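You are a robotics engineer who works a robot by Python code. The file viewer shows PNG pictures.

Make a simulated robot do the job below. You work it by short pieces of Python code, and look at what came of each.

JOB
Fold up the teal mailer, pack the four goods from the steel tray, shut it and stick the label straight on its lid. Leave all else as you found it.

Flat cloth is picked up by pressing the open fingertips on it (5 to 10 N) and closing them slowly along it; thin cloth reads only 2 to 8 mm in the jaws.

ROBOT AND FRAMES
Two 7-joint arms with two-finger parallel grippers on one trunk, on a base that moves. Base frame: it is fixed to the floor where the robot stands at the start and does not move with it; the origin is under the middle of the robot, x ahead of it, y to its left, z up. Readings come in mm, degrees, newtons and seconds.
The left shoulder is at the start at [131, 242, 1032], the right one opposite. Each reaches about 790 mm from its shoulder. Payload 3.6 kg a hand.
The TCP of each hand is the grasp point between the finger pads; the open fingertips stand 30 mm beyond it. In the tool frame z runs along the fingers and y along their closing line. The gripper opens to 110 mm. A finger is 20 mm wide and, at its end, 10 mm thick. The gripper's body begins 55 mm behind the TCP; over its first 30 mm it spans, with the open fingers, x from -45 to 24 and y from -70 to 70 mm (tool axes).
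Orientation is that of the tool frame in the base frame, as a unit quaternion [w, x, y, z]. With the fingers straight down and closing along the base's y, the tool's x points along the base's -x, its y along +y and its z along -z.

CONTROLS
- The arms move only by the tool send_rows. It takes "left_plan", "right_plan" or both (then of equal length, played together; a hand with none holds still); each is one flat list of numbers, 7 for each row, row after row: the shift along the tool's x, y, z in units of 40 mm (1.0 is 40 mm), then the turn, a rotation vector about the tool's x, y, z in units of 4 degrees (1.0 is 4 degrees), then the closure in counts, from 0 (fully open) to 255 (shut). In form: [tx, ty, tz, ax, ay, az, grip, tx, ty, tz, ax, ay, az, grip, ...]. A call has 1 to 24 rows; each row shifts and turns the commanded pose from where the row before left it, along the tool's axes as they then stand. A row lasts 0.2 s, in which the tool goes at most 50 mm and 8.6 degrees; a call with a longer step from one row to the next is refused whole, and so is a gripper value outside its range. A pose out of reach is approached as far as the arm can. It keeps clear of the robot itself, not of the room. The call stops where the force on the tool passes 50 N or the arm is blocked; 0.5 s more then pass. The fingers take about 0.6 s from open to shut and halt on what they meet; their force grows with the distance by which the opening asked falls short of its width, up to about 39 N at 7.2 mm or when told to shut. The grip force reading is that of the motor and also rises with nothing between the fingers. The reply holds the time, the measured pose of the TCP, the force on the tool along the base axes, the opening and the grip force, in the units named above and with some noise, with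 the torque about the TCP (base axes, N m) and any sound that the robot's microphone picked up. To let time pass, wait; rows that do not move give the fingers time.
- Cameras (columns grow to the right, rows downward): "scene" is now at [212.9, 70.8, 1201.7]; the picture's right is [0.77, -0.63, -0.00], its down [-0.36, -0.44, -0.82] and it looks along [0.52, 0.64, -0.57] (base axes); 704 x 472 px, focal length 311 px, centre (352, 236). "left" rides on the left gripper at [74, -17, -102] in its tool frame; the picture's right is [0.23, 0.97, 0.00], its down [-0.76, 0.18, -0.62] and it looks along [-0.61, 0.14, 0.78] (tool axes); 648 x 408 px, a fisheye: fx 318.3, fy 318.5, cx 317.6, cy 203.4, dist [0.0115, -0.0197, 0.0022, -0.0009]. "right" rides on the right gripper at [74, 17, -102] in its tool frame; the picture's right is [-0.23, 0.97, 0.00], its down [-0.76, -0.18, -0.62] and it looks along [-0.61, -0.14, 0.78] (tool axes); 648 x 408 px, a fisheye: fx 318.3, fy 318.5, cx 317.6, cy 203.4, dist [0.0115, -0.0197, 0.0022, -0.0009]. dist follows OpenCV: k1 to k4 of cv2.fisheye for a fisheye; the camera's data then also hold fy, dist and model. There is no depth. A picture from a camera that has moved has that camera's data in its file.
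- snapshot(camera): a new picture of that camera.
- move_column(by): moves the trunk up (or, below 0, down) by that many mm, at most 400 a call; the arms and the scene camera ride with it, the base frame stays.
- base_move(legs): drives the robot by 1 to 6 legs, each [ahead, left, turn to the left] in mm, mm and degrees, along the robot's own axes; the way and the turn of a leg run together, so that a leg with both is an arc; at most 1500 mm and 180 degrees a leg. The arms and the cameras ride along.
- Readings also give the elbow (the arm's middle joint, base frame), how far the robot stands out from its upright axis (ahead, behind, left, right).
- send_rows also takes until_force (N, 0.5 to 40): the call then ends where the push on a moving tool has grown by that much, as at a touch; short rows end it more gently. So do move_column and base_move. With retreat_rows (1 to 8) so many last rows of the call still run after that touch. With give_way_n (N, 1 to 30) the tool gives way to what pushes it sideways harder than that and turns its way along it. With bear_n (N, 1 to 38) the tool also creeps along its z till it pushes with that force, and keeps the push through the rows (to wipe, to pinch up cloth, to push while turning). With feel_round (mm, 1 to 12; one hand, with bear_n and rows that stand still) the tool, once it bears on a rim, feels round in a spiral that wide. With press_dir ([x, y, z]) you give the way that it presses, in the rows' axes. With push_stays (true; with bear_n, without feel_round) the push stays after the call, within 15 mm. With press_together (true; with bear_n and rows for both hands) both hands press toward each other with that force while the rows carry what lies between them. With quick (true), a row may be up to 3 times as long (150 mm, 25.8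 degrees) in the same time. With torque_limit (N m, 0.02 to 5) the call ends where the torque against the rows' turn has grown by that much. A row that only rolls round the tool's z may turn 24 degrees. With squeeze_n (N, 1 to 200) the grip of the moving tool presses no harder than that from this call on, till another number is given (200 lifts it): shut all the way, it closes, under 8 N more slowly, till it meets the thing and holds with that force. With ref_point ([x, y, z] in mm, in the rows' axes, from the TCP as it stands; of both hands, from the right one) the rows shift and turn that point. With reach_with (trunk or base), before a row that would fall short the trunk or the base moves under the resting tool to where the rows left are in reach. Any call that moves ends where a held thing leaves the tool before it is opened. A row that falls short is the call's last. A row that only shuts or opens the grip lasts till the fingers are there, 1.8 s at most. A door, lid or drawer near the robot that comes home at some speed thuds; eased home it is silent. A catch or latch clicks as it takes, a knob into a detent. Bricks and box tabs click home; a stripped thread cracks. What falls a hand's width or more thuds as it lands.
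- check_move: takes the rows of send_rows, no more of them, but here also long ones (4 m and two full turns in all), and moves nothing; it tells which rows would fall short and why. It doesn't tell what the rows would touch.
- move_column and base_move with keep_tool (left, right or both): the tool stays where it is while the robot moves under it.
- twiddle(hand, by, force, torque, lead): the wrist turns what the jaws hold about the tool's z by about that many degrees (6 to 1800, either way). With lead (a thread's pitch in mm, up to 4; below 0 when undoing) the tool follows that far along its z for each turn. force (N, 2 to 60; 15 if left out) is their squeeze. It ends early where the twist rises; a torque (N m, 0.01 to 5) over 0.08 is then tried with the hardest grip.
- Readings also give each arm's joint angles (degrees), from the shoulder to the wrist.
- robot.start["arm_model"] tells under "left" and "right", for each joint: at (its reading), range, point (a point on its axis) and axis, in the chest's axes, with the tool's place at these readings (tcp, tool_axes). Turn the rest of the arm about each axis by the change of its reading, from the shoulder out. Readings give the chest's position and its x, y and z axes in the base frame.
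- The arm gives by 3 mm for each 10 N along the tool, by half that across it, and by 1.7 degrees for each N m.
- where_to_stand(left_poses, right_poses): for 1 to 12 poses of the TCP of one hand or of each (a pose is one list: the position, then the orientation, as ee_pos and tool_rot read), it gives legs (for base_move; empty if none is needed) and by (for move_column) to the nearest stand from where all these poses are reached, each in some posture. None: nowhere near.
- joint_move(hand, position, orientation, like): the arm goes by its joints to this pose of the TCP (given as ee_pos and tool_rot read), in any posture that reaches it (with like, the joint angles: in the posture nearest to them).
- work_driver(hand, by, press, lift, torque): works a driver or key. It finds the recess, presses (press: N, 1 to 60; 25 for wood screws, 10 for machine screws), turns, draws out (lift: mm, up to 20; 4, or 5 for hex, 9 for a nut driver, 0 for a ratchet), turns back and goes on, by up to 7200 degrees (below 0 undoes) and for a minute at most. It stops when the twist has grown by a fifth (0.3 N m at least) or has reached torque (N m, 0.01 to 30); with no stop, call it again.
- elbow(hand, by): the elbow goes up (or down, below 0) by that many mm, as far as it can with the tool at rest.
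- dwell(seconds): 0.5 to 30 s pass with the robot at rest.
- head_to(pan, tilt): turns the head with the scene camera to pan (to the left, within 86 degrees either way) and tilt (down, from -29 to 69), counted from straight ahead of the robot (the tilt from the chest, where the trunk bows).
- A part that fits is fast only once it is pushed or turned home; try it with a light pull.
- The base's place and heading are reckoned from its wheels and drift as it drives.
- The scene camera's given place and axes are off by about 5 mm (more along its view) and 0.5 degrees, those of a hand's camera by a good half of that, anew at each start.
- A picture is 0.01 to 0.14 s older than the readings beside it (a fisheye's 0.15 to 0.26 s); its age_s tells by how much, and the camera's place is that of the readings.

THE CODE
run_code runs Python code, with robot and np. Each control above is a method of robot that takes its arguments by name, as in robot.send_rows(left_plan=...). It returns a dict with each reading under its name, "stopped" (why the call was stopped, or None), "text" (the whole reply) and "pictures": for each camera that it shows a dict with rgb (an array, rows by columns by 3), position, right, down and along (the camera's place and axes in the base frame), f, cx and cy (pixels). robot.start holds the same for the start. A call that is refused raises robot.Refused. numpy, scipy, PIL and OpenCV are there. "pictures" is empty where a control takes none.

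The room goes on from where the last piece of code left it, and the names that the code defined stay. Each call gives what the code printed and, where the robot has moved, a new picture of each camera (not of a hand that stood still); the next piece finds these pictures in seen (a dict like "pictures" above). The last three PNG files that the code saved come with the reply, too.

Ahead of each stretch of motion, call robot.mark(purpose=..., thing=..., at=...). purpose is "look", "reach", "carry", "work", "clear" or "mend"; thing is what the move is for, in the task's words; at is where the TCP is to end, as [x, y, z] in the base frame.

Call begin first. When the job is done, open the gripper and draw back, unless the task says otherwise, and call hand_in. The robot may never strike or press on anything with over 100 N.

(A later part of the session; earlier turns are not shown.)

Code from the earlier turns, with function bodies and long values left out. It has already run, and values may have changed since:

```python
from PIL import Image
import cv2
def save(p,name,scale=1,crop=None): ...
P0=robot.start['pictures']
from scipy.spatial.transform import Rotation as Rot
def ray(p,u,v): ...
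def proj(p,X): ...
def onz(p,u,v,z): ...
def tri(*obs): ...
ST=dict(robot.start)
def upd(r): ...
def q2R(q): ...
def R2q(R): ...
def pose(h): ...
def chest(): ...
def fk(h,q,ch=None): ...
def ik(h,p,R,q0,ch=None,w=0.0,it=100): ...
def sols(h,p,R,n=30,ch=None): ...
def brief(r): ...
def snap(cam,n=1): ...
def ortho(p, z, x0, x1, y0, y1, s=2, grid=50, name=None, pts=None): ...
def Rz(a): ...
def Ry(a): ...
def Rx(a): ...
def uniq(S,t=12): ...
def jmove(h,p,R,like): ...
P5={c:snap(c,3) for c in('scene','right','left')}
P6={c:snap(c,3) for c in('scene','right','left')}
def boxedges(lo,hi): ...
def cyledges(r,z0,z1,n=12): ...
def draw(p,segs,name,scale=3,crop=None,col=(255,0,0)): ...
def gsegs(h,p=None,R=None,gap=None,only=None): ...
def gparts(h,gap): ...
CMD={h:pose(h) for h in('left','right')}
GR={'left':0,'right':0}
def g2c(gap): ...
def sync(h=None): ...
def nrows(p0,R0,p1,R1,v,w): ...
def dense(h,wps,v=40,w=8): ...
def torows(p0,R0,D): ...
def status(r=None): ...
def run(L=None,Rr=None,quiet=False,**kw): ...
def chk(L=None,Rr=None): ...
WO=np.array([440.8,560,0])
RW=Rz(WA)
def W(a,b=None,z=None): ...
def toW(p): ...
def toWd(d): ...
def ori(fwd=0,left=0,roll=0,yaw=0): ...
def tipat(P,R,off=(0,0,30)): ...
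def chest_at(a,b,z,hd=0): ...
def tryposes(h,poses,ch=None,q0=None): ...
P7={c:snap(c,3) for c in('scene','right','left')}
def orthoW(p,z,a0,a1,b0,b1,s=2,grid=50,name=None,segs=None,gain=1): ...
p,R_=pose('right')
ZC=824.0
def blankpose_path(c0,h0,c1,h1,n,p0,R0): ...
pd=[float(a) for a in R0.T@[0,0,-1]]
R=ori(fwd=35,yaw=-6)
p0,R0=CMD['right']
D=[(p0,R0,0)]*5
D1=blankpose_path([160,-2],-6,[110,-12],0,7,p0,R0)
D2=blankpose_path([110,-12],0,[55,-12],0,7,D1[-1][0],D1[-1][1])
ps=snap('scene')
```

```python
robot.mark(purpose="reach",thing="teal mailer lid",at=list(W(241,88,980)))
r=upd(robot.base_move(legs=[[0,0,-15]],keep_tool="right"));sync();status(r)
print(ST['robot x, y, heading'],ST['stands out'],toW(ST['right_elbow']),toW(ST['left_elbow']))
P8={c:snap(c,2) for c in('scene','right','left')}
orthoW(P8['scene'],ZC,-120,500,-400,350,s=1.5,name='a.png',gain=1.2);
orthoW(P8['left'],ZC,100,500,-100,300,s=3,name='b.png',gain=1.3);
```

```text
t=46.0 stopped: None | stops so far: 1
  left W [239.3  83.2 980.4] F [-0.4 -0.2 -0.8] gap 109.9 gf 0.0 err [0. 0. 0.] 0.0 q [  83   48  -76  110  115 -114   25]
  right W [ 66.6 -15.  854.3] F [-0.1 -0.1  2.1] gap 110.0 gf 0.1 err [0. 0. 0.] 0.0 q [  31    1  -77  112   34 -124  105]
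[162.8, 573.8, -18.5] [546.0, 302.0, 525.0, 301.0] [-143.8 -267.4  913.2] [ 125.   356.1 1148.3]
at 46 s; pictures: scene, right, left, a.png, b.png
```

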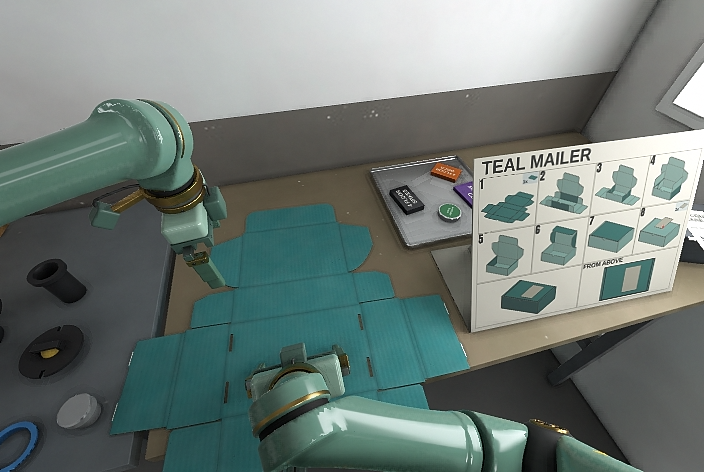

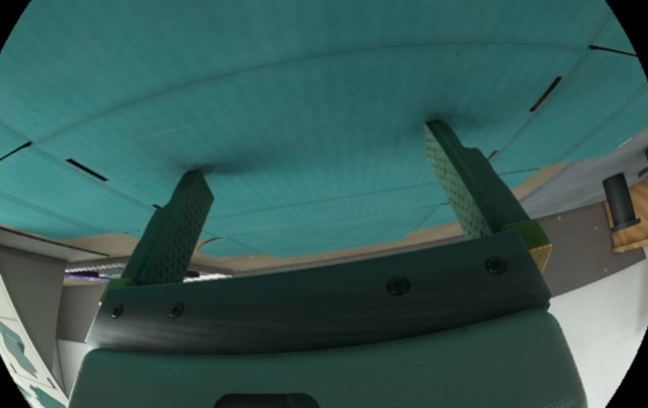

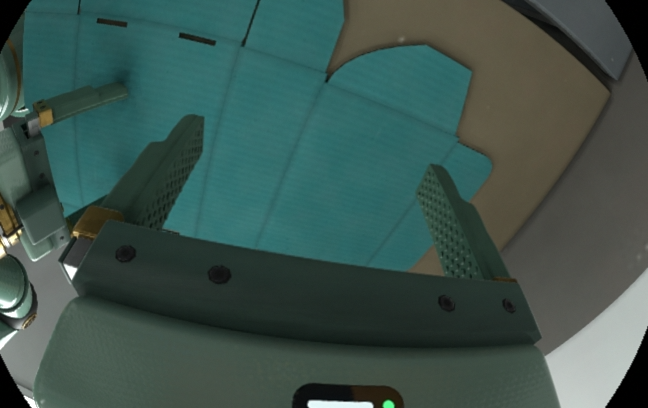

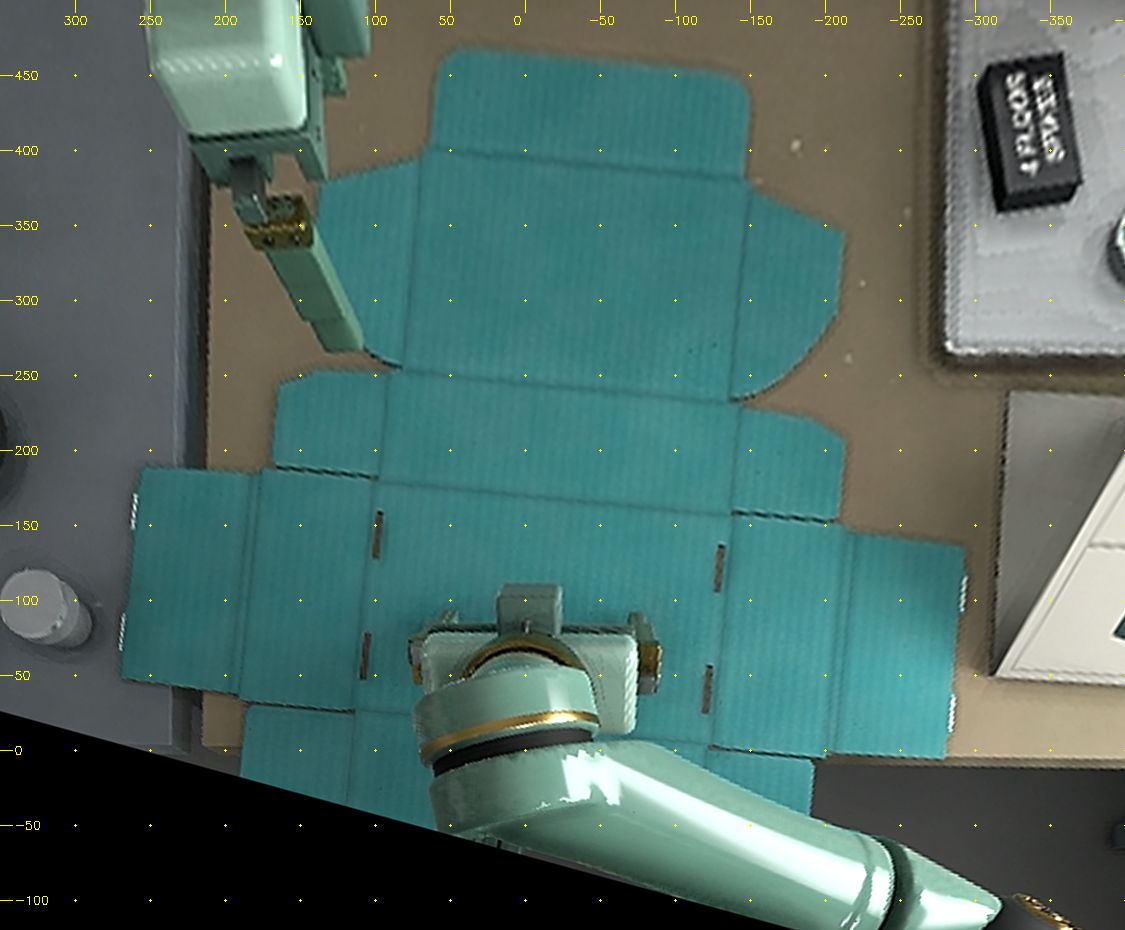

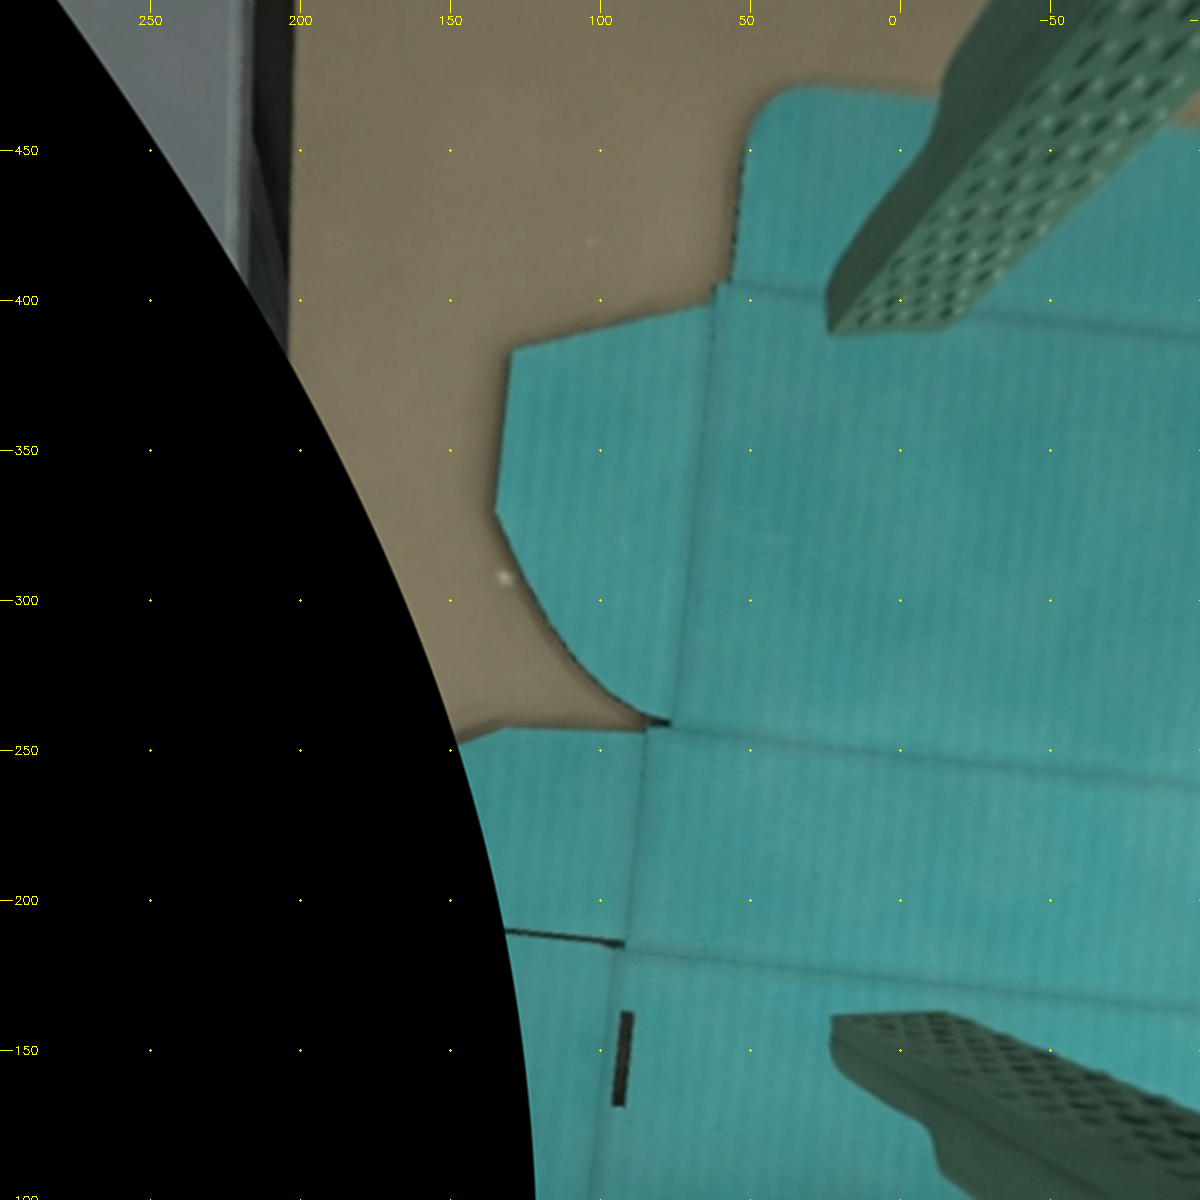

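```python
def zoom(p,c,r=40,s=6,gain=1.0,pts=None):
    x0,y0=int(c[0]-r),int(c[1]-r)
    im=Image.fromarray(p['rgb']).crop((x0,y0,x0+2*r,y0+2*r)).resize((2*r*s,2*r*s),Image.BICUBIC)
    im=np.clip(np.array(im).astype(float)*gain,0,255).astype(np.uint8).copy()
    for x in range((x0//10+1)*10,x0+2*r,10):
        u=int((x-x0+.5)*s);cv2.line(im,(u,0),(u,6),(255,255,0),1);cv2.putText(im,str(x),(u-12,18),0,.35,(255,255,0),1)
    for y in range((y0//10+1)*10,y0+2*r,10):
        v=int((y-y0+.5)*s);cv2.line(im,(0,v),(6,v),(255,255,0),1);cv2.putText(im,str(y),(8,v+4),0,.35,(255,255,0),1)
    if pts is not None:
        for q in pts: cv2.drawMarker(im,(int((q[0]-x0+.5)*s),int((q[1]-y0+.5)*s)),(255,0,0),cv2.MARKER_CROSS,8,1)
    return im
def tips(h,p=None,R=None,gap=None):
    if p is None:p,R=pose(h)
    g=(ST[h+'_finger_gap'] if gap is None else gap)/2
    return np.array([p+R@[x,s*g,30] for s in(-1,1) for x in(10,-10)])
ul=proj(P8['left'],tips('left'));ur=proj(P8['right'],tips('right'));print(ul,ur)
Image.fromarray(np.vstack([np.hstack([zoom(P8['left'],(197,135),gain=1.6,pts=ul),zoom(P8['left'],(430,180),gain=1.6,pts=ul)]),
 np.hstack([zoom(P6['right'],(200,185),gain=2,pts=ur),zoom(P6['right'],(432,138),gain=2,pts=ur)])])).save('a.png')
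Image.fromarray(np.hstack([zoom(P8['left'],(110,92),gain=1.8,pts=proj(P8['left'],tips('right'))),zoom(P8['scene'],(212,275),gain=1.5,pts=proj(P8['scene'],tips('left')))])).save('b.png')
```

```text
[[208.7 109.7]
 [206.5 146.6]
 [430.1 156.5]
 [415.1 187.7]] [[204.8 164.2]
 [219.9 195.1]
 [427.5 118.3]
 [429.3 155. ]]
at 46 s; pictures: a.png, b.png
```

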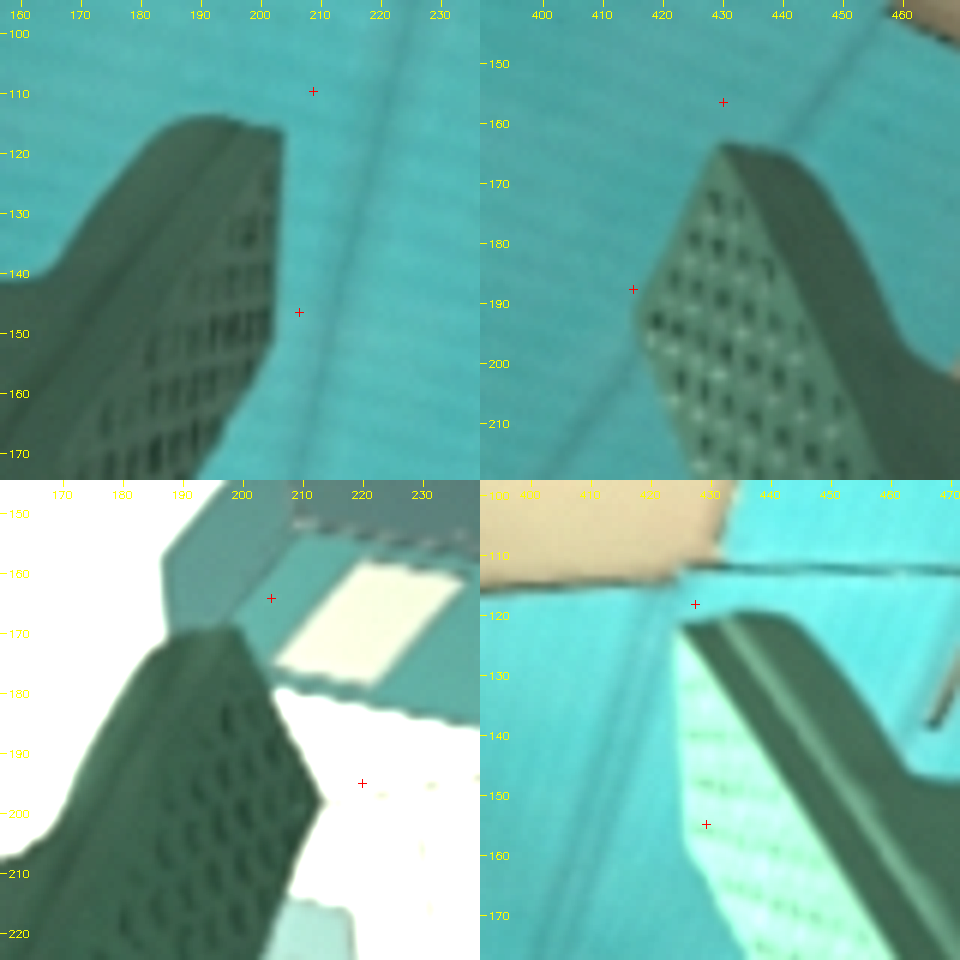

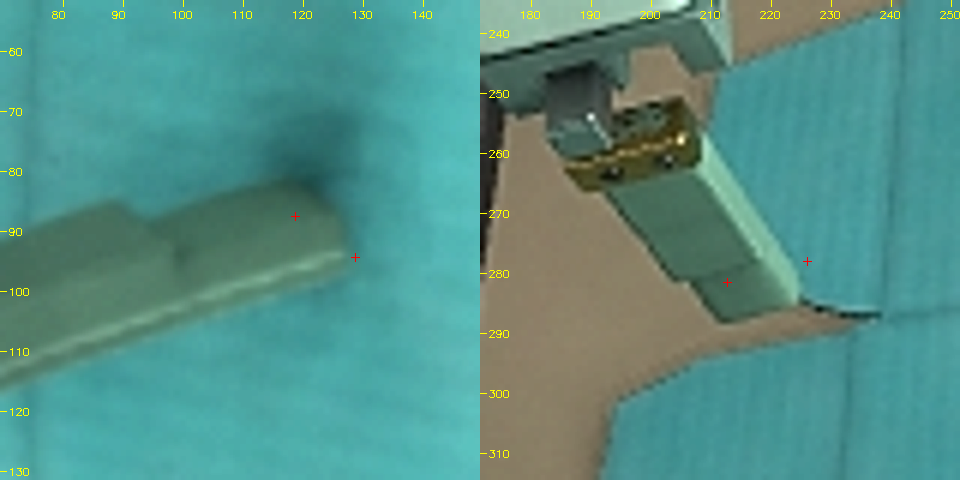

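```python
from scipy.optimize import least_squares
def B2W(bp,X):
    X=np.atleast_2d(np.array(X,float));return (X@Rz(bp[2]).T+[bp[0],bp[1],ZC])@RW.T+WO
def findslot(p,bp,u,v):
    s=3;U,V=np.meshgrid(u+np.arange(-32*s,32*s)/s,v+np.arange(-16*s,16*s)/s,indexing='ij')
    X=B2W(bp,np.stack([U.ravel(),V.ravel(),0*U.ravel()],1));uv=proj(p,X).astype(np.float32)
    im=cv2.remap(p['rgb'],uv[:,0].reshape(U.shape),uv[:,1].reshape(U.shape),cv2.INTER_LINEAR).astype(float)
    t=(im[...,1]+im[...,2])/2-im[...,0];bg=np.median(t)
    if bg<25: return None
    m=(t<0.62*bg).astype(np.uint8);n,lab,st,ce=cv2.connectedComponentsWithStats(m)
    ok=[i for i in range(1,n) if 24*s<st[i,3]<40*s and 2*s<st[i,2]<11*s and st[i,0]>0 and st[i,1]>0 and st[i,0]+st[i,2]<m.shape[1] and st[i,1]+st[i,3]<m.shape[0]]
    if len(ok)!=1: return None
    w=(lab==ok[0])*(0.8*bg-t).clip(0,0.5*bg);c=np.array([(U*w).sum(),(V*w).sum(),0])/w.sum()
    return proj(p,B2W(bp,c))[0]
EP=[([P0['scene']],['scene'],[224,10,-10.5]),(list(P5.values()),list(P5),[226,12,-10.8]),(list(P6.values()),list(P6),[224,13,-11]),(list(P7.values()),list(P7),[225.5,11,-10.4]),(list(P8.values()),list(P8),[93,-14,-5.5])]
SL=[(-1,1),(1,1),(-1,-1),(1,-1)]
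OBS=[]
for e,(ps,cs,bp) in enumerate(EP):
    for p,c in zip(ps,cs):
        for k,(a,b) in enumerate(SL):
            q=findslot(p,bp,41*a,114*b)
            if q is not None: OBS.append((e,c,p,k,q))
print([(e,c,k) for e,c,p,k,q in OBS])
CAL={c:np.zeros(6) for c in('scene','left','right')}
def cal(p,c,x=None):
    x=CAL[c] if x is None else x
    M=np.array([p['right'],p['down'],p['along']]).T;M2=M@Rot.from_rotvec(np.radians(x[3:])).as_matrix()
    q=dict(p);q['position']=np.array(p['position'])+M@x[:3];q['right'],q['down'],q['along']=M2.T;return q
TO={'left':np.array([(204,116),(202,151),(429.5,163),(415,192)]),'right':np.array([(199,169.5),(213.3,198),(424,121.5),(425.3,157)])}
PO={h:pose(h) for h in('left','right')}
def res(x):
    C={'scene':x[:6],'left':x[6:12],'right':x[12:18]};su,sv,dz,fw,fz=x[18:23];o=[]
    for e,c,p,k,q in OBS:
        bp=x[23+3*e:26+3*e];X=B2W(bp,[SL[k][0]*su,SL[k][1]*sv,dz])
        d=np.linalg.norm(X-p['position']);sig=np.hypot(0.5,(1.0 if e!=1 else 1.5)*315/d)
        o+=list((proj(cal(p,c,C[c]),X)[0]-q)/sig)
    for h in TO:
        p,R=PO[h];X=[p+R@[a,s*55,fz] for s in(-1,1) for a in(fw,-fw)]
        o+=list((proj(cal(P8[h],h,C[h]),X)-TO[h]).ravel()/0.8)
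    o+=list(x[:6]/[4,4,6,.5,.5,.5])+list(x[6:18]/np.tile([2.5,2.5,3,.3,.3,.3],2))+[(dz+0.5)/1.,(fz-29.5)/1.]
    return np.array(o)
x0=np.r_[np.zeros(18),41,114,0,9.5,30,np.ravel([e[2] for e in EP])]
S=least_squares(res,x0,loss='soft_l1');x=S.x
np.set_printoptions(precision=2)
print(x[:6],x[6:12],x[12:18],x[18:23],x[23:].reshape(-1,3),sep='\n');print(res(x).round(1))
np.set_printoptions(precision=1)
```

```text
[(0, 'scene', 2), (0, 'scene', 3), (1, 'scene', 0), (1, 'scene', 1), (1, 'scene', 2), (1, 'scene', 3), (1, 'left', 1), (1, 'left', 2), (1, 'left', 3), (2, 'scene', 0), (2, 'scene', 1), (2, 'scene', 2), (2, 'scene', 3), (2, 'right', 0), (2, 'right', 2), (2, 'left', 0), (2, 'left', 1), (2, 'left', 2), (2, 'left', 3), (3, 'right', 0), (3, 'right', 1), (3, 'right', 2), (3, 'right', 3), (3, 'left', 0), (3, 'left', 1), (4, 'scene', 0), (4, 'scene', 1), (4, 'scene', 2), (4, 'scene', 3), (4, 'right', 0), (4, 'right', 2), (4, 'left', 0), (4, 'left', 1)]
[ 0.95 -1.68  7.56  0.05  0.08  0.25]
[ 1.92 -3.21  0.86 -0.46 -0.24 -0.12]
[ 2.09  0.21  0.86  0.51  0.19 -0.03]
[ 40.05 113.76  -0.04   9.35  28.52]
[[221.25   4.65 -10.39]
 [225.49   8.34 -11.43]
 [221.01  15.7  -11.42]
 [225.12  15.59 -10.8 ]
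 [ 96.44 -14.69  -5.87]]
[-0.4  0.4  0.4 -0.5  0.1 -0.4 -0.2  0.1  0.   0.1 -0.1  0.3 -0.1 -0.6 -0.2  0.2  0.2  0.2 -0.1  0.4  0.3 -0.8 -0.2  0.3 -0.1  0.5 -0.1 -0.7  0.3
  0.3 -0.3  0.2  0.   0.1 -0.2  0.7  0.  -0.  -0.2 -1.2  0.4 -0.9 -0.  -0.4  0.2 -0.2  0.1  1.2  0.8  1.2  0.  -0.1  0.  -0.1  0.  -0.6  0.2  0.2
 -1.5  0.3 -0.8 -0.  -0.3 -1.  -0.2 -1.2  0.1 -0.   0.6 -0.5 -0.4 -0.1 -0.2  0.2  0.1 -0.7  0.3  0.1 -0.3  1.3  0.4  0.5  0.2 -0.4  1.3  0.1  0.2
  0.5  0.8 -1.3  0.3 -1.5 -0.8 -0.4  0.8  0.1  0.3  1.7  0.6 -0.1  0.5 -1. ]
at 46 s; pictures: none, as the robot has not moved
```

```python
CAL={'scene':x[:6].copy(),'left':x[6:12].copy(),'right':x[12:18].copy()}
BPe=x[23:].reshape(-1,3).copy();BP=BPe[4].copy()
def snapc(cam,n=2): return cal(snap(cam,n),cam)
def snapall(n=2): return {c:snapc(c,n) for c in('scene','left','right')}
DU,DV,H,LD,TK=77.5,121.,75.,148.,68.
ANG0=dict(F=0,B=0,L=0,T=0,DL=0,DR=0,EFL=0,EFR=0,EBL=0,EBR=0,SL=0,SR=0,PL=0,PR=0,IL=0,IR=0)
def panels(A):
    """-> name: (polygon in box frame, R, t)"""
    out={}
    def child(par,pt,ax,ang):
        R0,t0=par;Rr=Rot.from_rotvec(np.array(ax,float)*np.radians(ang)).as_matrix();pt=np.array(pt,float)
        return R0@Rr,R0@(pt-Rr@pt)+t0
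    def add(n,T,poly): 
        P=np.c_[np.array(poly,float),np.zeros(len(poly))];out[n]=(P@T[0].T+T[1],T[0],T[1])
    I=(np.eye(3),np.zeros(3));e=118.;l=111.
    add('base',I,[(-DU,-DV),(DU,-DV),(DU,DV),(-DU,DV)])
    F=child(I,(-DU,0,0),(0,1,0),A['F']);add('F',F,[(-DU,-e),(-DU,e),(-DU-H,e),(-DU-H,-e)])
    B=child(I,(DU,0,0),(0,-1,0),A['B']);add('B',B,[(DU,-e),(DU,e),(DU+H,e),(DU+H,-e)])
    u1=DU+H;u2=u1+LD
    L=child(B,(u1,0,0),(0,-1,0),A['L']);add('L',L,[(u1,-l),(u1,l),(u2,l),(u2,-l)])
    T=child(L,(u2,0,0),(0,-1,0),A['T']);add('T',T,[(u2,-105),(u2,105),(u2+TK-18,105),(u2+TK-5,100),(u2+TK,87),(u2+TK,-87),(u2+TK-5,-100),(u2+TK-18,-105)])
    for s,n in((1,'L'),(-1,'R')):
        add('D'+n,child(L,(0,s*l,0),(s,0,0),A['D'+n]),[(u1+2,s*l),(u1+8,s*(l+18)),(u1+28,s*(l+42)),(u1+64,s*(l+64)),(u1+119,s*(l+64)),(u2-6,s*l)])
        add('EF'+n,child(F,(0,s*e,0),(s,0,0),A['EF'+n]),[(-DU-2,s*e),(-DU-2,s*(e+72)),(-DU-57,s*(e+72)),(-DU-H+3,s*(e+49)),(-DU-H+2,s*e)])
        add('EB'+n,child(B,(0,s*e,0),(s,0,0),A['EB'+n]),[(DU+2,s*e),(DU+2,s*(e+72)),(DU+57,s*(e+72)),(DU+H-3,s*(e+49)),(DU+H-2,s*e)])
        S=child(I,(0,s*DV,0),(s,0,0),A['S'+n]);add('S'+n,S,[(-DU,s*DV),(DU,s*DV),(DU,s*(DV+76)),(-DU,s*(DV+76))])
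        Pp=child(S,(0,s*(DV+76),0),(s,0,0),A['P'+n]);add('P'+n,Pp,[(-75,s*(DV+76)),(75,s*(DV+76)),(75,s*(DV+83)),(-75,s*(DV+83))])
        add('I'+n,child(Pp,(0,s*(DV+83),0),(s,0,0),A['I'+n]),[(-73,s*(DV+83)),(73,s*(DV+83)),(71,s*(DV+156)),(-71,s*(DV+156))])
    return out
def bsegs(bp,A,only=None):
    S=[]
    for n,(P,_,_) in panels(A).items():
        if only and n not in only: continue
        X=B2W(bp,P);S+=[(X[i],X[(i+1)%len(X)]) for i in range(len(X))]
    return S
ANG=dict(ANG0)
orthoW(cal(P8['left'],'left'),ZC,100,500,-100,300,s=3,name='a.png',gain=1.3,segs=bsegs(BP,ANG));
orthoW(cal(P7['left'],'left'),ZC,50,450,50,350,s=3,name='b.png',gain=1.3,segs=bsegs(BPe[3],ANG));
orthoW(cal(P8['scene'],'scene'),ZC,-120,500,-400,350,s=1.6,name='c.png',gain=1.2,segs=bsegs(BP,ANG));
```

```text
at 46 s; pictures: a.png, b.png, c.png
```

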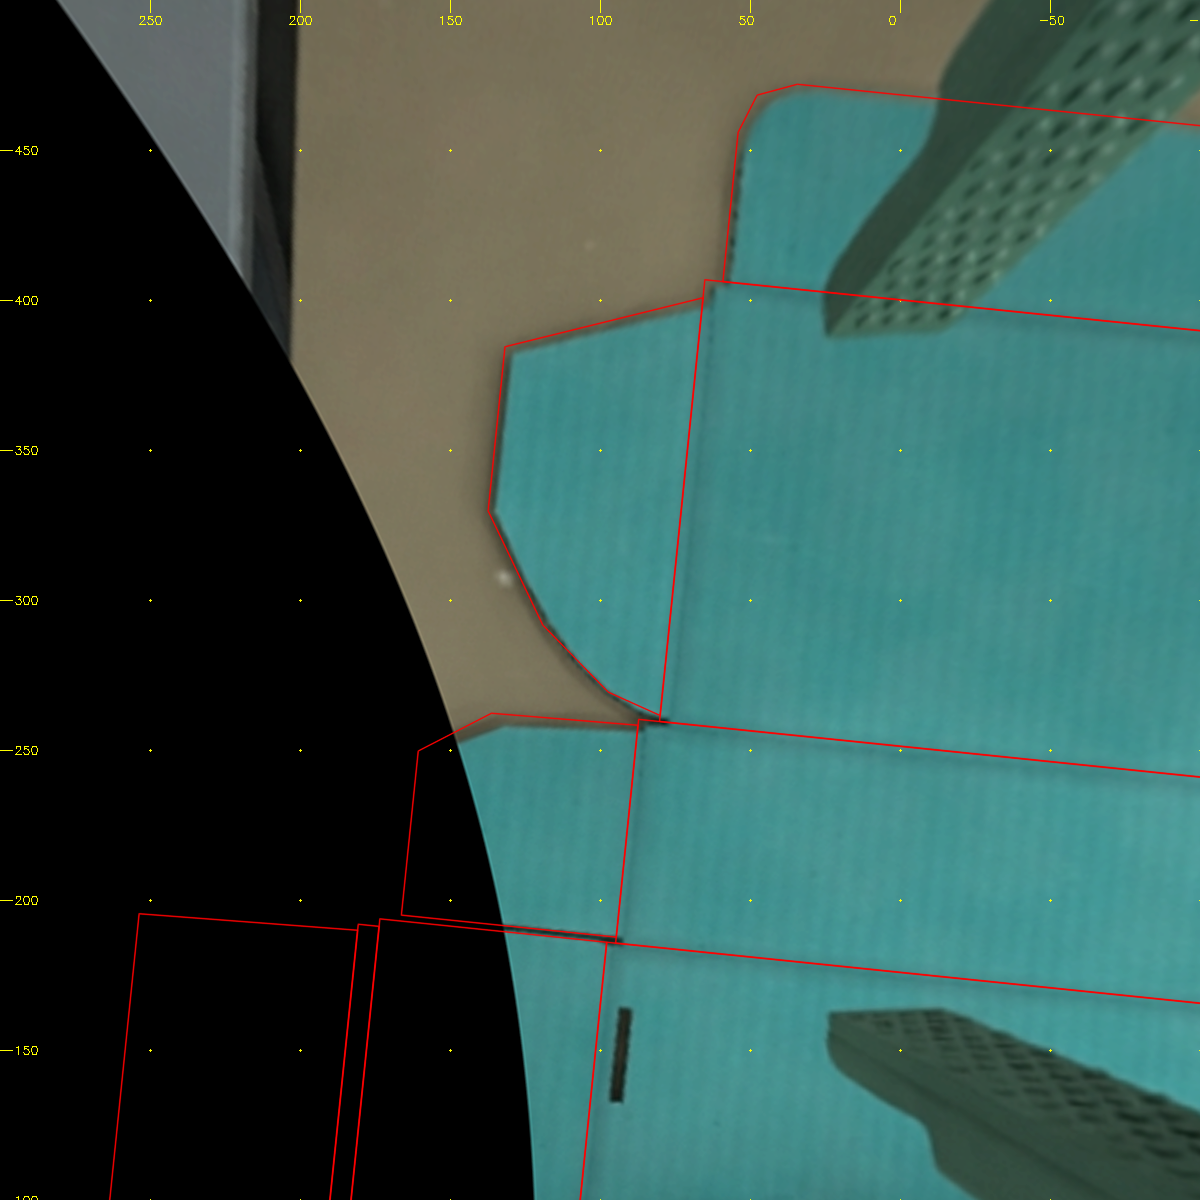

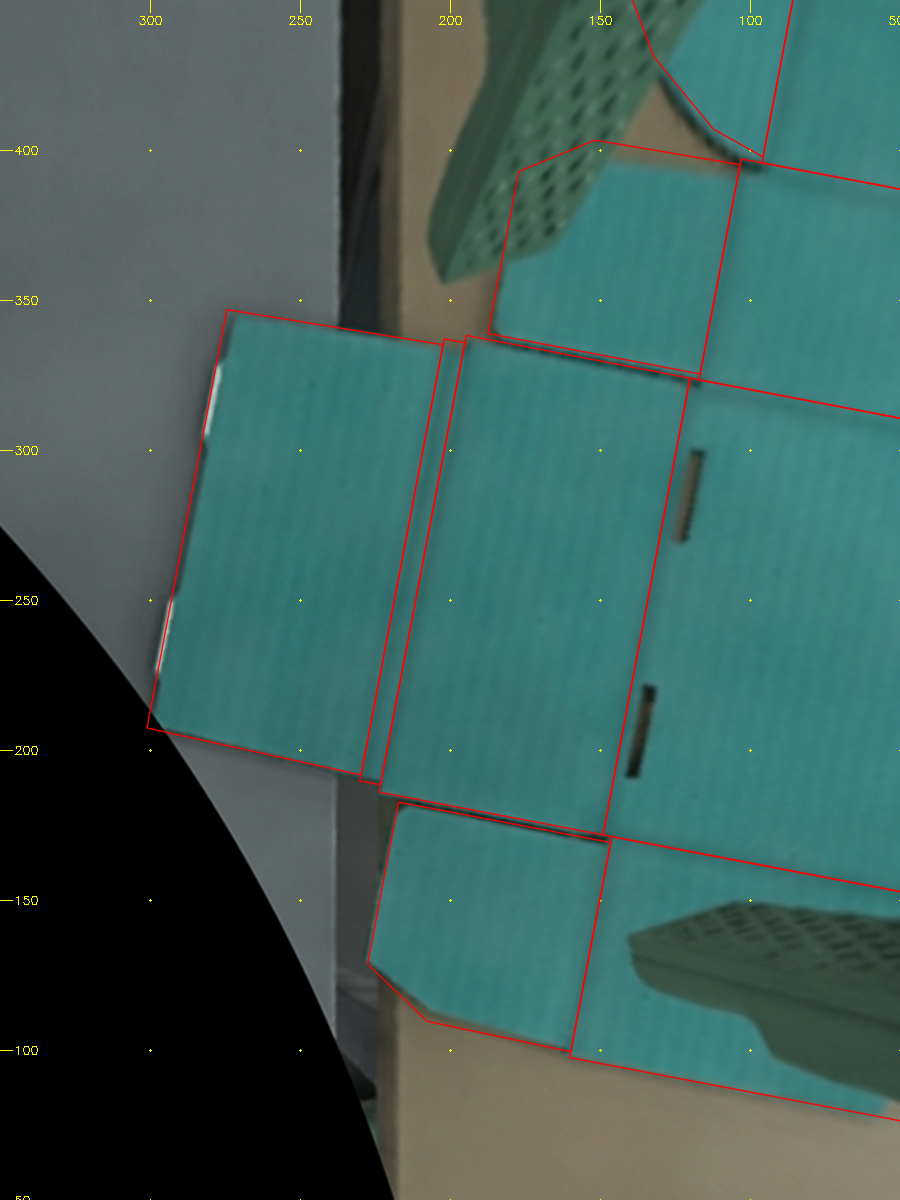

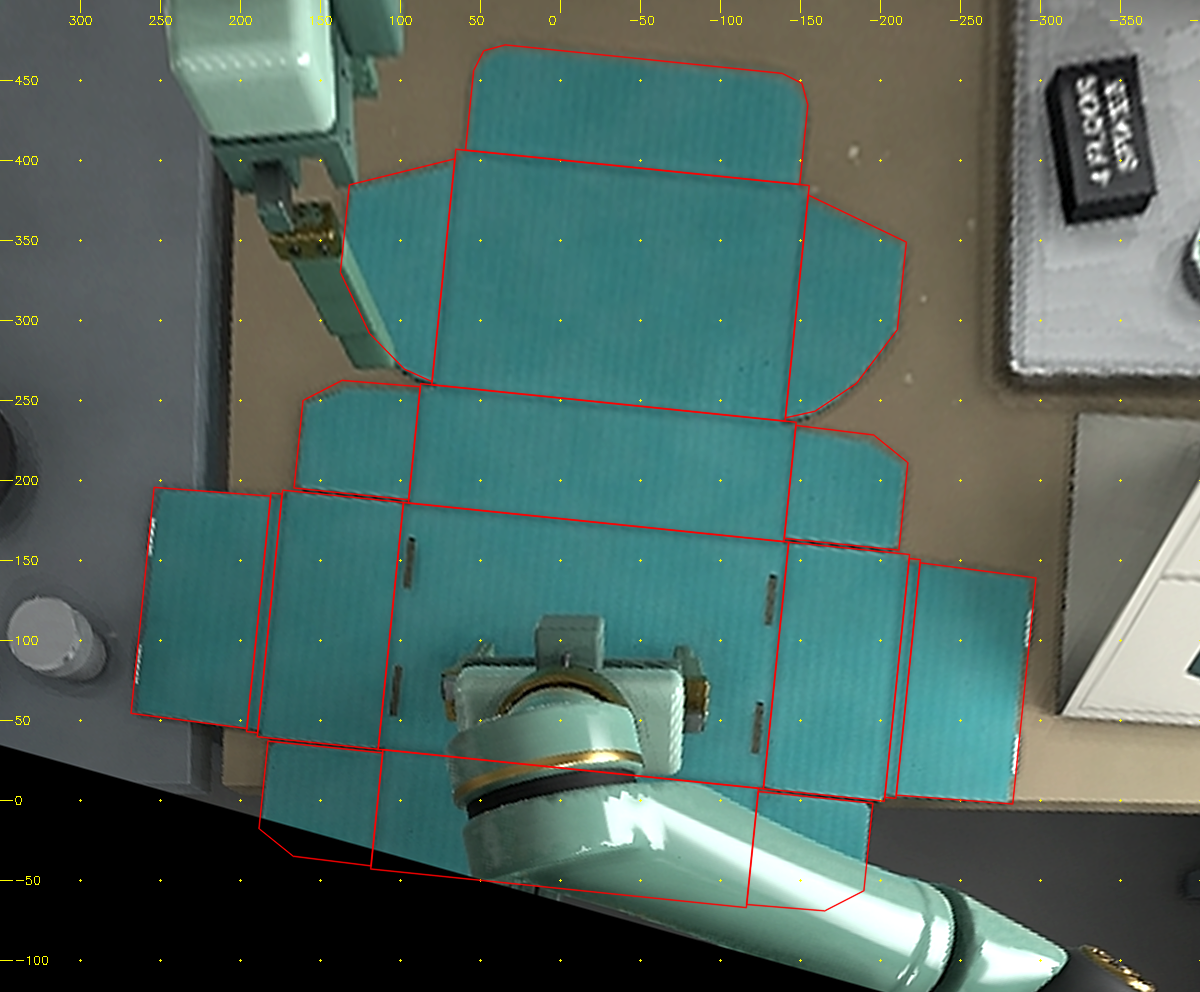

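```python
DU,DV,H,LD,TK=76.5,120.5,75.,147.5,67.
def hold(h,N=15,n=5):
    p,R=CMD[h]
    return run(**{('L' if h=='left' else 'Rr'):[(p,R,GR[h])]*n},bear_n=N,press_dir=[float(a) for a in R.T@[0,0,-1]],push_stays=True,quiet=True)
robot.mark(purpose="work",thing="teal mailer base, held down",at=list(CMD['right'][0]))
r=hold('right',16);status(r)
nW=np.array([np.cos(np.radians(13.6)),np.sin(np.radians(13.6)),0])
RL=ori(fwd=-4,roll=-90,yaw=13.6);PAD=(0,55,30)
E0=np.array([393.5,86,0])
pa=tipat(W(E0+6*nW+[0,0,836]),RL,PAD)
DL=dense('left',[(pa+[-15,0,35],RL),(pa,RL,0,2)])
chk(DL)
robot.mark(purpose="reach",thing="teal mailer lid",at=list(pa-[0,0,13]))
r=run(DL)
r=run(dense('left',[(pa-[0,0,20],RL)],v=2),until_force=3)
p,R=pose('left');print('pad',toW(p+R@PAD),'outer',toW(p+R@[0,65,30]),'near',toW(p+R@[0,-55,30]))
```

```text
t=47.1 stopped: None | right joints allow a turn about the tool's z of: [30.0, -30.0] ; stops so far: 1
  left W [240.3  82.4 980.7] F [-0.5  1.3 -0.6] gap 109.9 gf 0.1 err [ 1.  -0.8  0.3] 0.2 q [  83   48  -76  110  115 -114   25]
  right W [ 66.4 -14.9 853.9] F [-0.3 -2.2 16.2] gap 110.0 gf 0.1 err [0. 0. 0.] 0.7 q [  31    1  -77  112   33 -123  105]
check: every row is in reach
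t=48.8 stopped: None | left joints allow a turn about the tool's z of: [170.0, -170.0] ; stops so far: 1
  left W [347.9  74.1 869.6] F [0.1 0.1 0. ] gap 109.9 gf 0.0 err [-0.1 -1.  -0.2] 0.2 q [  75   30  -74   62  107 -105    2]
  right W [ 66.4 -14.9 853.9] F [-0.2 -0.9 15.4] gap 110.0 gf 0.0 err [0. 0. 0.] 0.7 q [  31    1  -77  112   33 -123  105]
t=51.3 stopped: stopped in row 10 (left hand): the force on the tool changed by as much as was asked; the commanded pose now lies on the row's line, as far along as the tool got | left joints allow a turn about the tool's z of: [170.0, -170.0] ; stops so far: 1 ; stopped in row 10 (left hand): the force on the tool changed by as much as was asked; the commanded pose now lies on the row's line, as far along as the tool got
  left W [347.1  74.8 854.7] F [ 0.3  0.9 -0.4] gap 109.9 gf 0.1 err [0. 0. 0.] 0.1 q [  74   29  -74   61  105 -103    1]
  right W [ 66.4 -14.9 853.9] F [-1.4 -1.5 15.5] gap 110.0 gf 0.0 err [0. 0. 0.] 0.7 q [  31    1  -77  112   33 -123  105]
pad [398.4  87.3 821. ] outer [408.1  89.6 820.3] near [291.8  61.4 828.5]
at 51 s; pictures: scene, left
```

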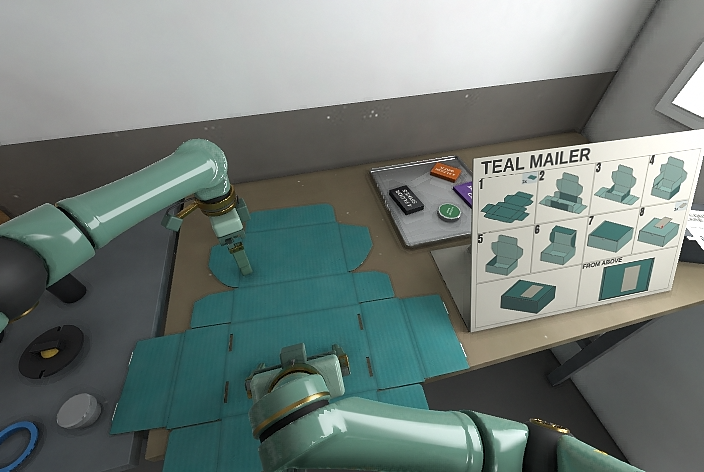

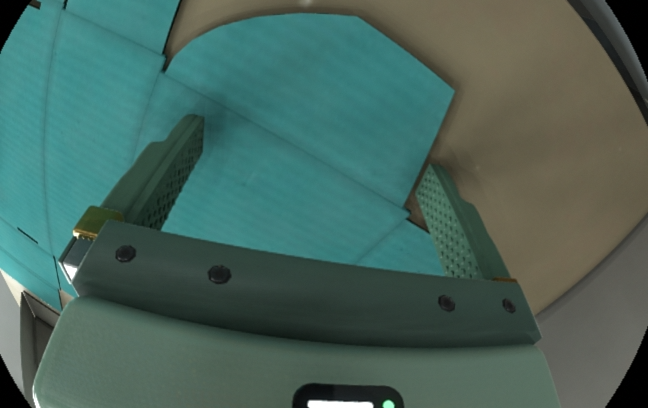

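```python
robot.mark(purpose="work",thing="teal mailer back wall and lid",at=list(W(335,72,900)))
p,R=CMD['left'];nb=RW@nW
r=run(dense('left',[(p-10*nb,R)],v=1.5),until_force=3)
p,R=CMD['left'];print('pad',toW(p+R@PAD))
D=[(p,R,0)]*2+[(p+[0,0,z]-nb*(z*z/420.),R,0) for z in(2,5,9,14,20,27,35,43)]
r=run(D,bear_n=5,press_dir=[float(a) for a in R.T@-nb],push_stays=True)
p,R=pose('left');print('pad',toW(p+R@PAD))
```

```text
t=52.7 stopped: stopped in row 5 (left hand): the force on the tool changed by as much as was asked; the commanded pose now lies on the row's line, as far along as the tool got | left joints allow a turn about the tool's z of: [170.0, -170.0] ; stops so far: 1 ; stopped in row 5 (left hand): the force on the tool changed by as much as was asked; the commanded pose now lies on the row's line, as far along as the tool got
  left W [345.1  73.7 854.6] F [ 2.  -0.1 -0.7] gap 109.9 gf 0.1 err [0. 0. 0.] 0.3 q [  73   29  -74   62  105 -103    2]
  right W [ 66.4 -14.9 853.9] F [-1.4 -1.6 16.1] gap 110.0 gf 0.0 err [0. 0. 0.] 0.5 q [  31    1  -77  112   33 -123  105]
pad [396.4  86.1 820.8]
t=55.1 stopped: None | left joints allow a turn about the tool's z of: [180.0, -170.0] ; stops so far: 1
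  left W [336.   72.3 896.3] F [-0.2  0.6 -0.6] gap 109.9 gf 0.1 err [0. 0. 0.] 0.3 q [  77   32  -74   69  111 -109    9]
  right W [ 66.4 -14.9 853.9] F [-0.4 -1.3 15.6] gap 110.0 gf 0.0 err [0. 0. 0.] 0.7 q [  31    1  -77  112   33 -123  105]
pad [387.5  84.5 862.8]
at 55 s; pictures: scene, left
```

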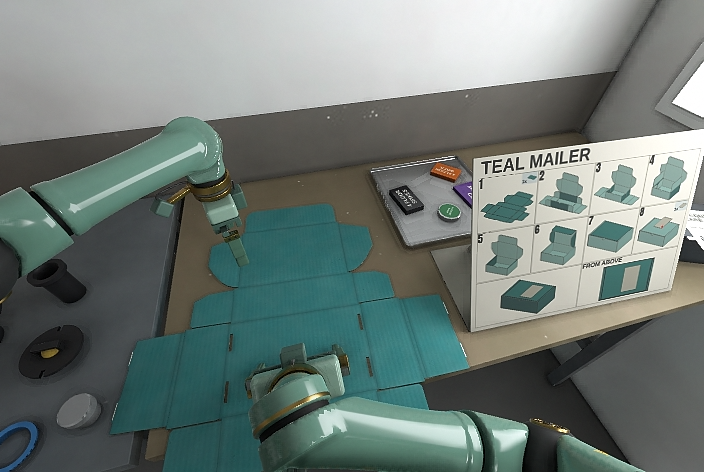

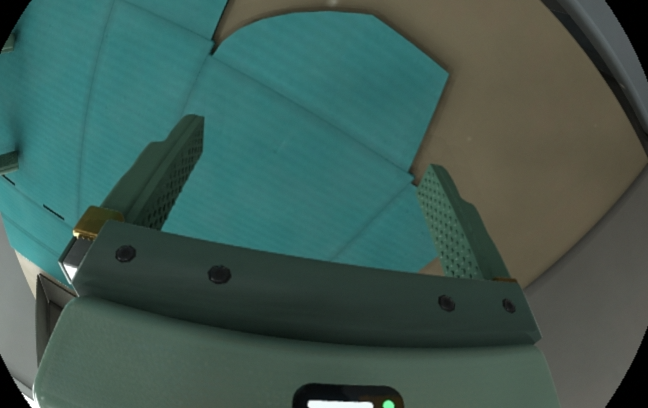

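```python
P9=snapall(3)
orthoW(P9['left'],ZC,200,480,-50,200,s=4,name='a.png',gain=1.3,segs=bsegs(BP,ANG));
a=P8['scene']['rgb'].astype(float);b=P9['scene']['rgb'].astype(float)
d=np.clip(128+3*(b-a),0,255).astype(np.uint8);save(d,'b.png',3,(90,180,490,472))
```

```text
at 55 s; pictures: a.png, b.png
```

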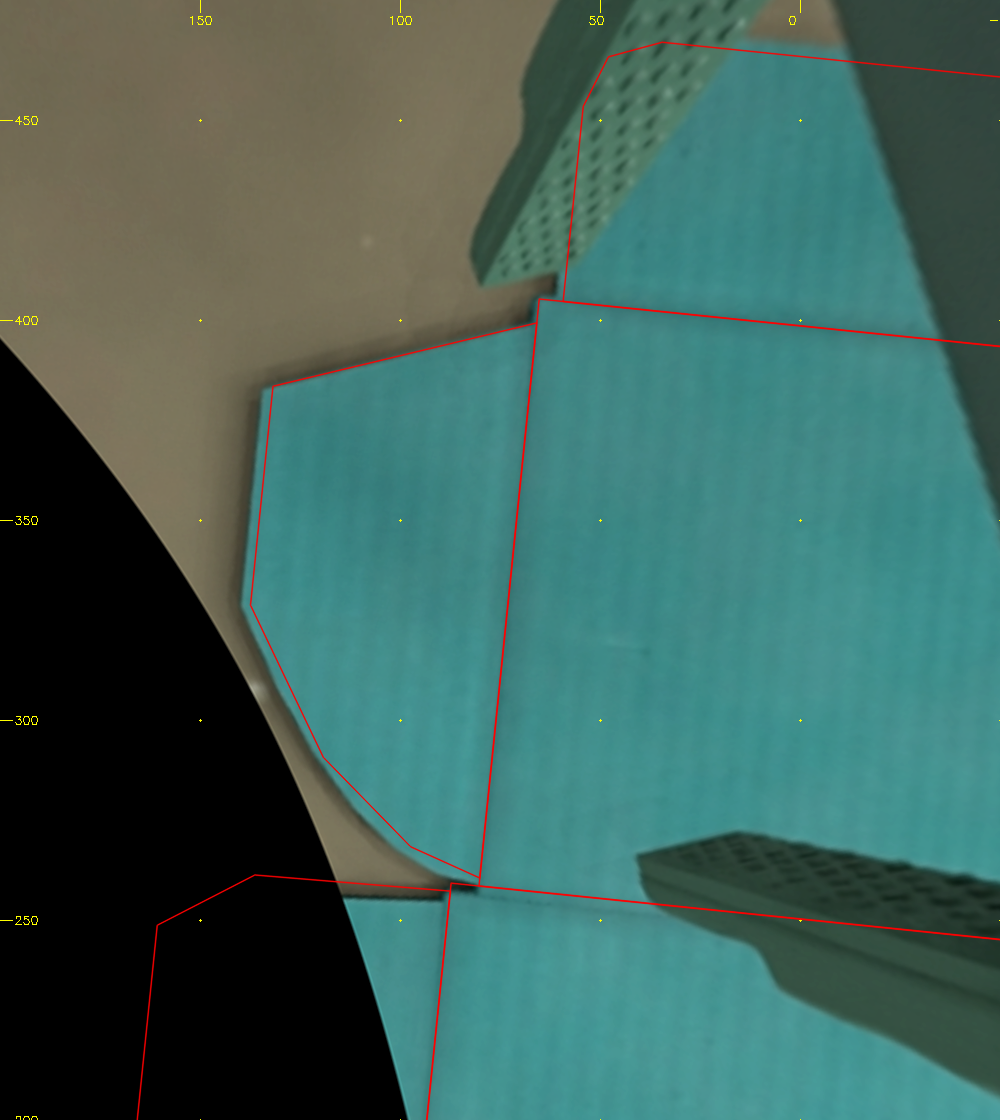

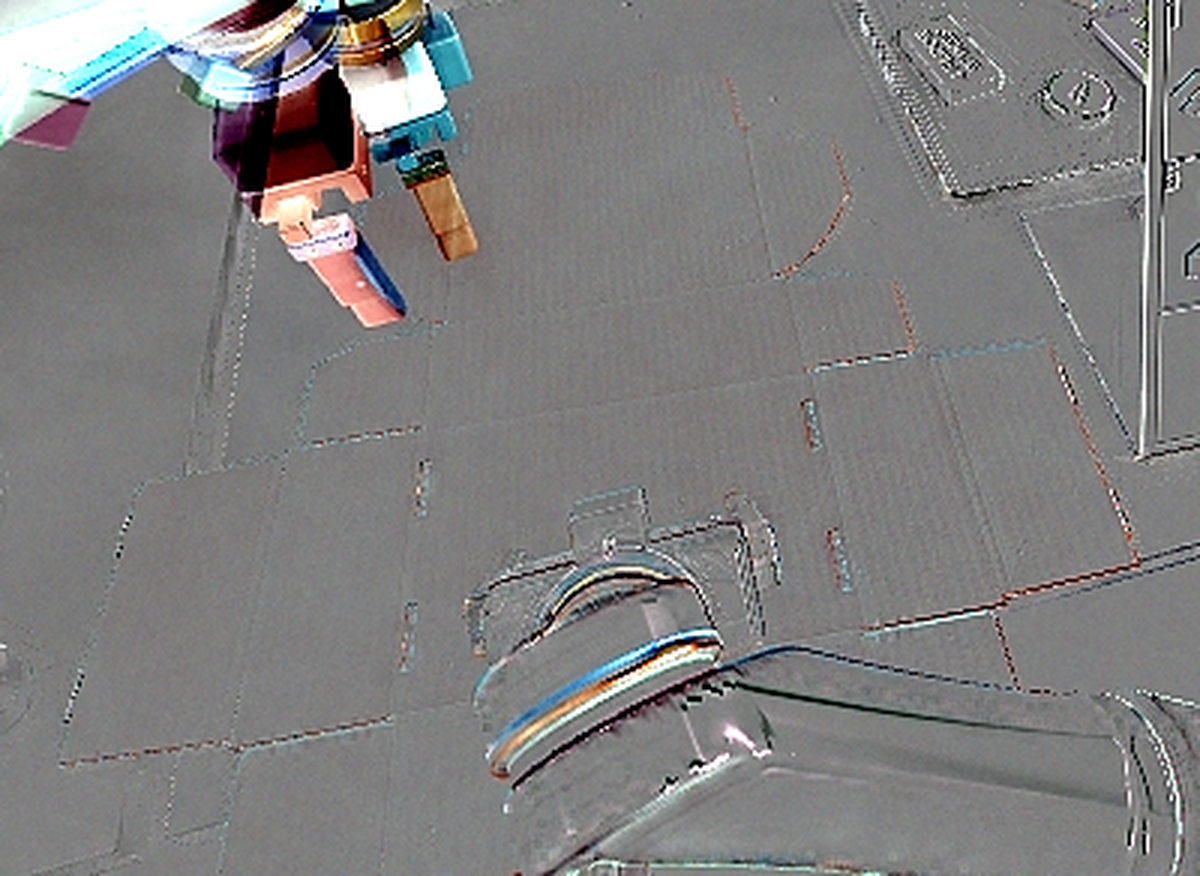

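```python
robot.mark(purpose="mend",thing="teal mailer lid",at=list(W(346,74,855)))
RL=ori(fwd=-5,roll=-90,yaw=13.6)
p1=tipat(W(E0+5*nW+[0,0,821.5]),RL,PAD)
r=run(dense('left',[(p1+[0,0,12],RL),(p1,RL,0,2)]),quiet=True)
p,R=pose('left');print('pad',toW(p+R@PAD),ST['left_force'])
r=run(dense('left',[(p1-10*nb,RL)],v=1.5),until_force=5)
p,R=pose('left');print('pad',toW(p+R@PAD),ST['left_wrist_torque'])
```

```text
pad [398.8  86.2 821.6] [-0.3, 0.9, 0.1]
t=57.8 stopped: stopped in row 6 (left hand): the force on the tool changed by as much as was asked; the commanded pose now lies on the row's line, as far along as the tool got | left joints allow a turn about the tool's z of: [170.0, -170.0] ; stops so far: 1 ; stopped in row 6 (left hand): the force on the tool changed by as much as was asked; the commanded pose now lies on the row's line, as far along as the tool got
  left W [344.5  74.5 857.4] F [-1.1 -0.4  0.8] gap 109.9 gf 0.1 err [0. 0. 0.] 0.2 q [  74   29  -73   61  106 -105    1]
  right W [ 66.4 -14.9 853.9] F [ 0.  -1.6 15.1] gap 110.0 gf 0.0 err [0. 0. 0.] 0.7 q [  31    1  -77  112   33 -123  105]
pad [395.3  86.7 822.8] [0.0, -0.01, 0.02]
at 58 s; pictures: scene, left
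```

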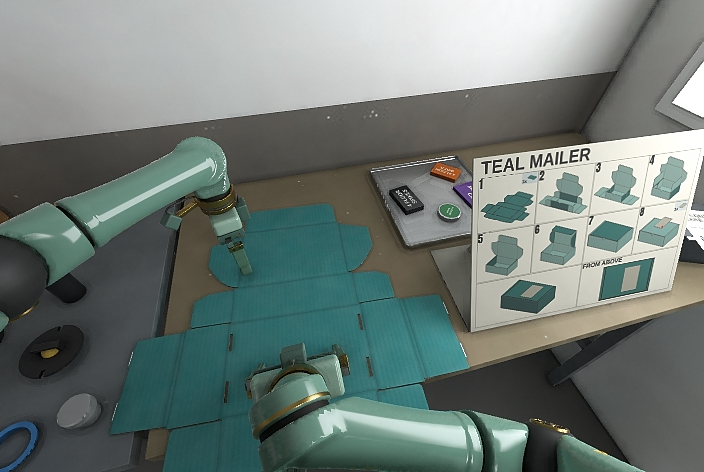

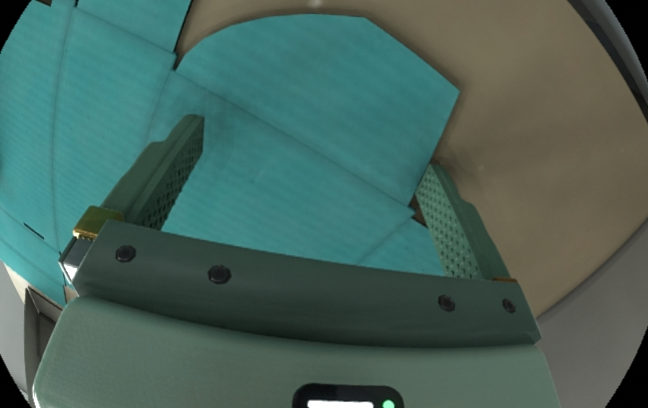

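```python
robot.mark(purpose="work",thing="teal mailer back wall and lid",at=list(W(335,72,900)))
p,R=CMD['left']
r=run([(p+[0,0,-1.7],R,0),(p+[0,0,-1.7]-1.0*nb,R,0),(p+[0,0,-1.7]-2.0*nb,R,0)]+[(p+[0,0,-1.7]-2.0*nb,R,0)]*2)
p,R=pose('left');print('pad',toW(p+R@PAD),ST['left_wrist_torque'])
pl=snapc('left',3);Image.fromarray(zoom(pl,(430,175),r=50,s=8,gain=1.5)).save('a.png')
```

```text
t=58.8 stopped: None | left joints allow a turn about the tool's z of: [170.0, -170.0] ; stops so far: 1
  left W [344.1  73.  856.3] F [1.4 1.1 4. ] gap 109.9 gf 0.0 err [ 1.5 -1.   0.6] 0.5 q [  74   29  -73   62  106 -104    2]
  right W [ 66.4 -14.9 853.9] F [-1.2 -0.7 15.2] gap 110.0 gf 0.2 err [0. 0. 0.] 0.7 q [  31    1  -77  112   33 -123  105]
pad [395.1  85.4 822.1] [0.14, -0.28, 0.04]
at 59 s; pictures: scene, a.png
```

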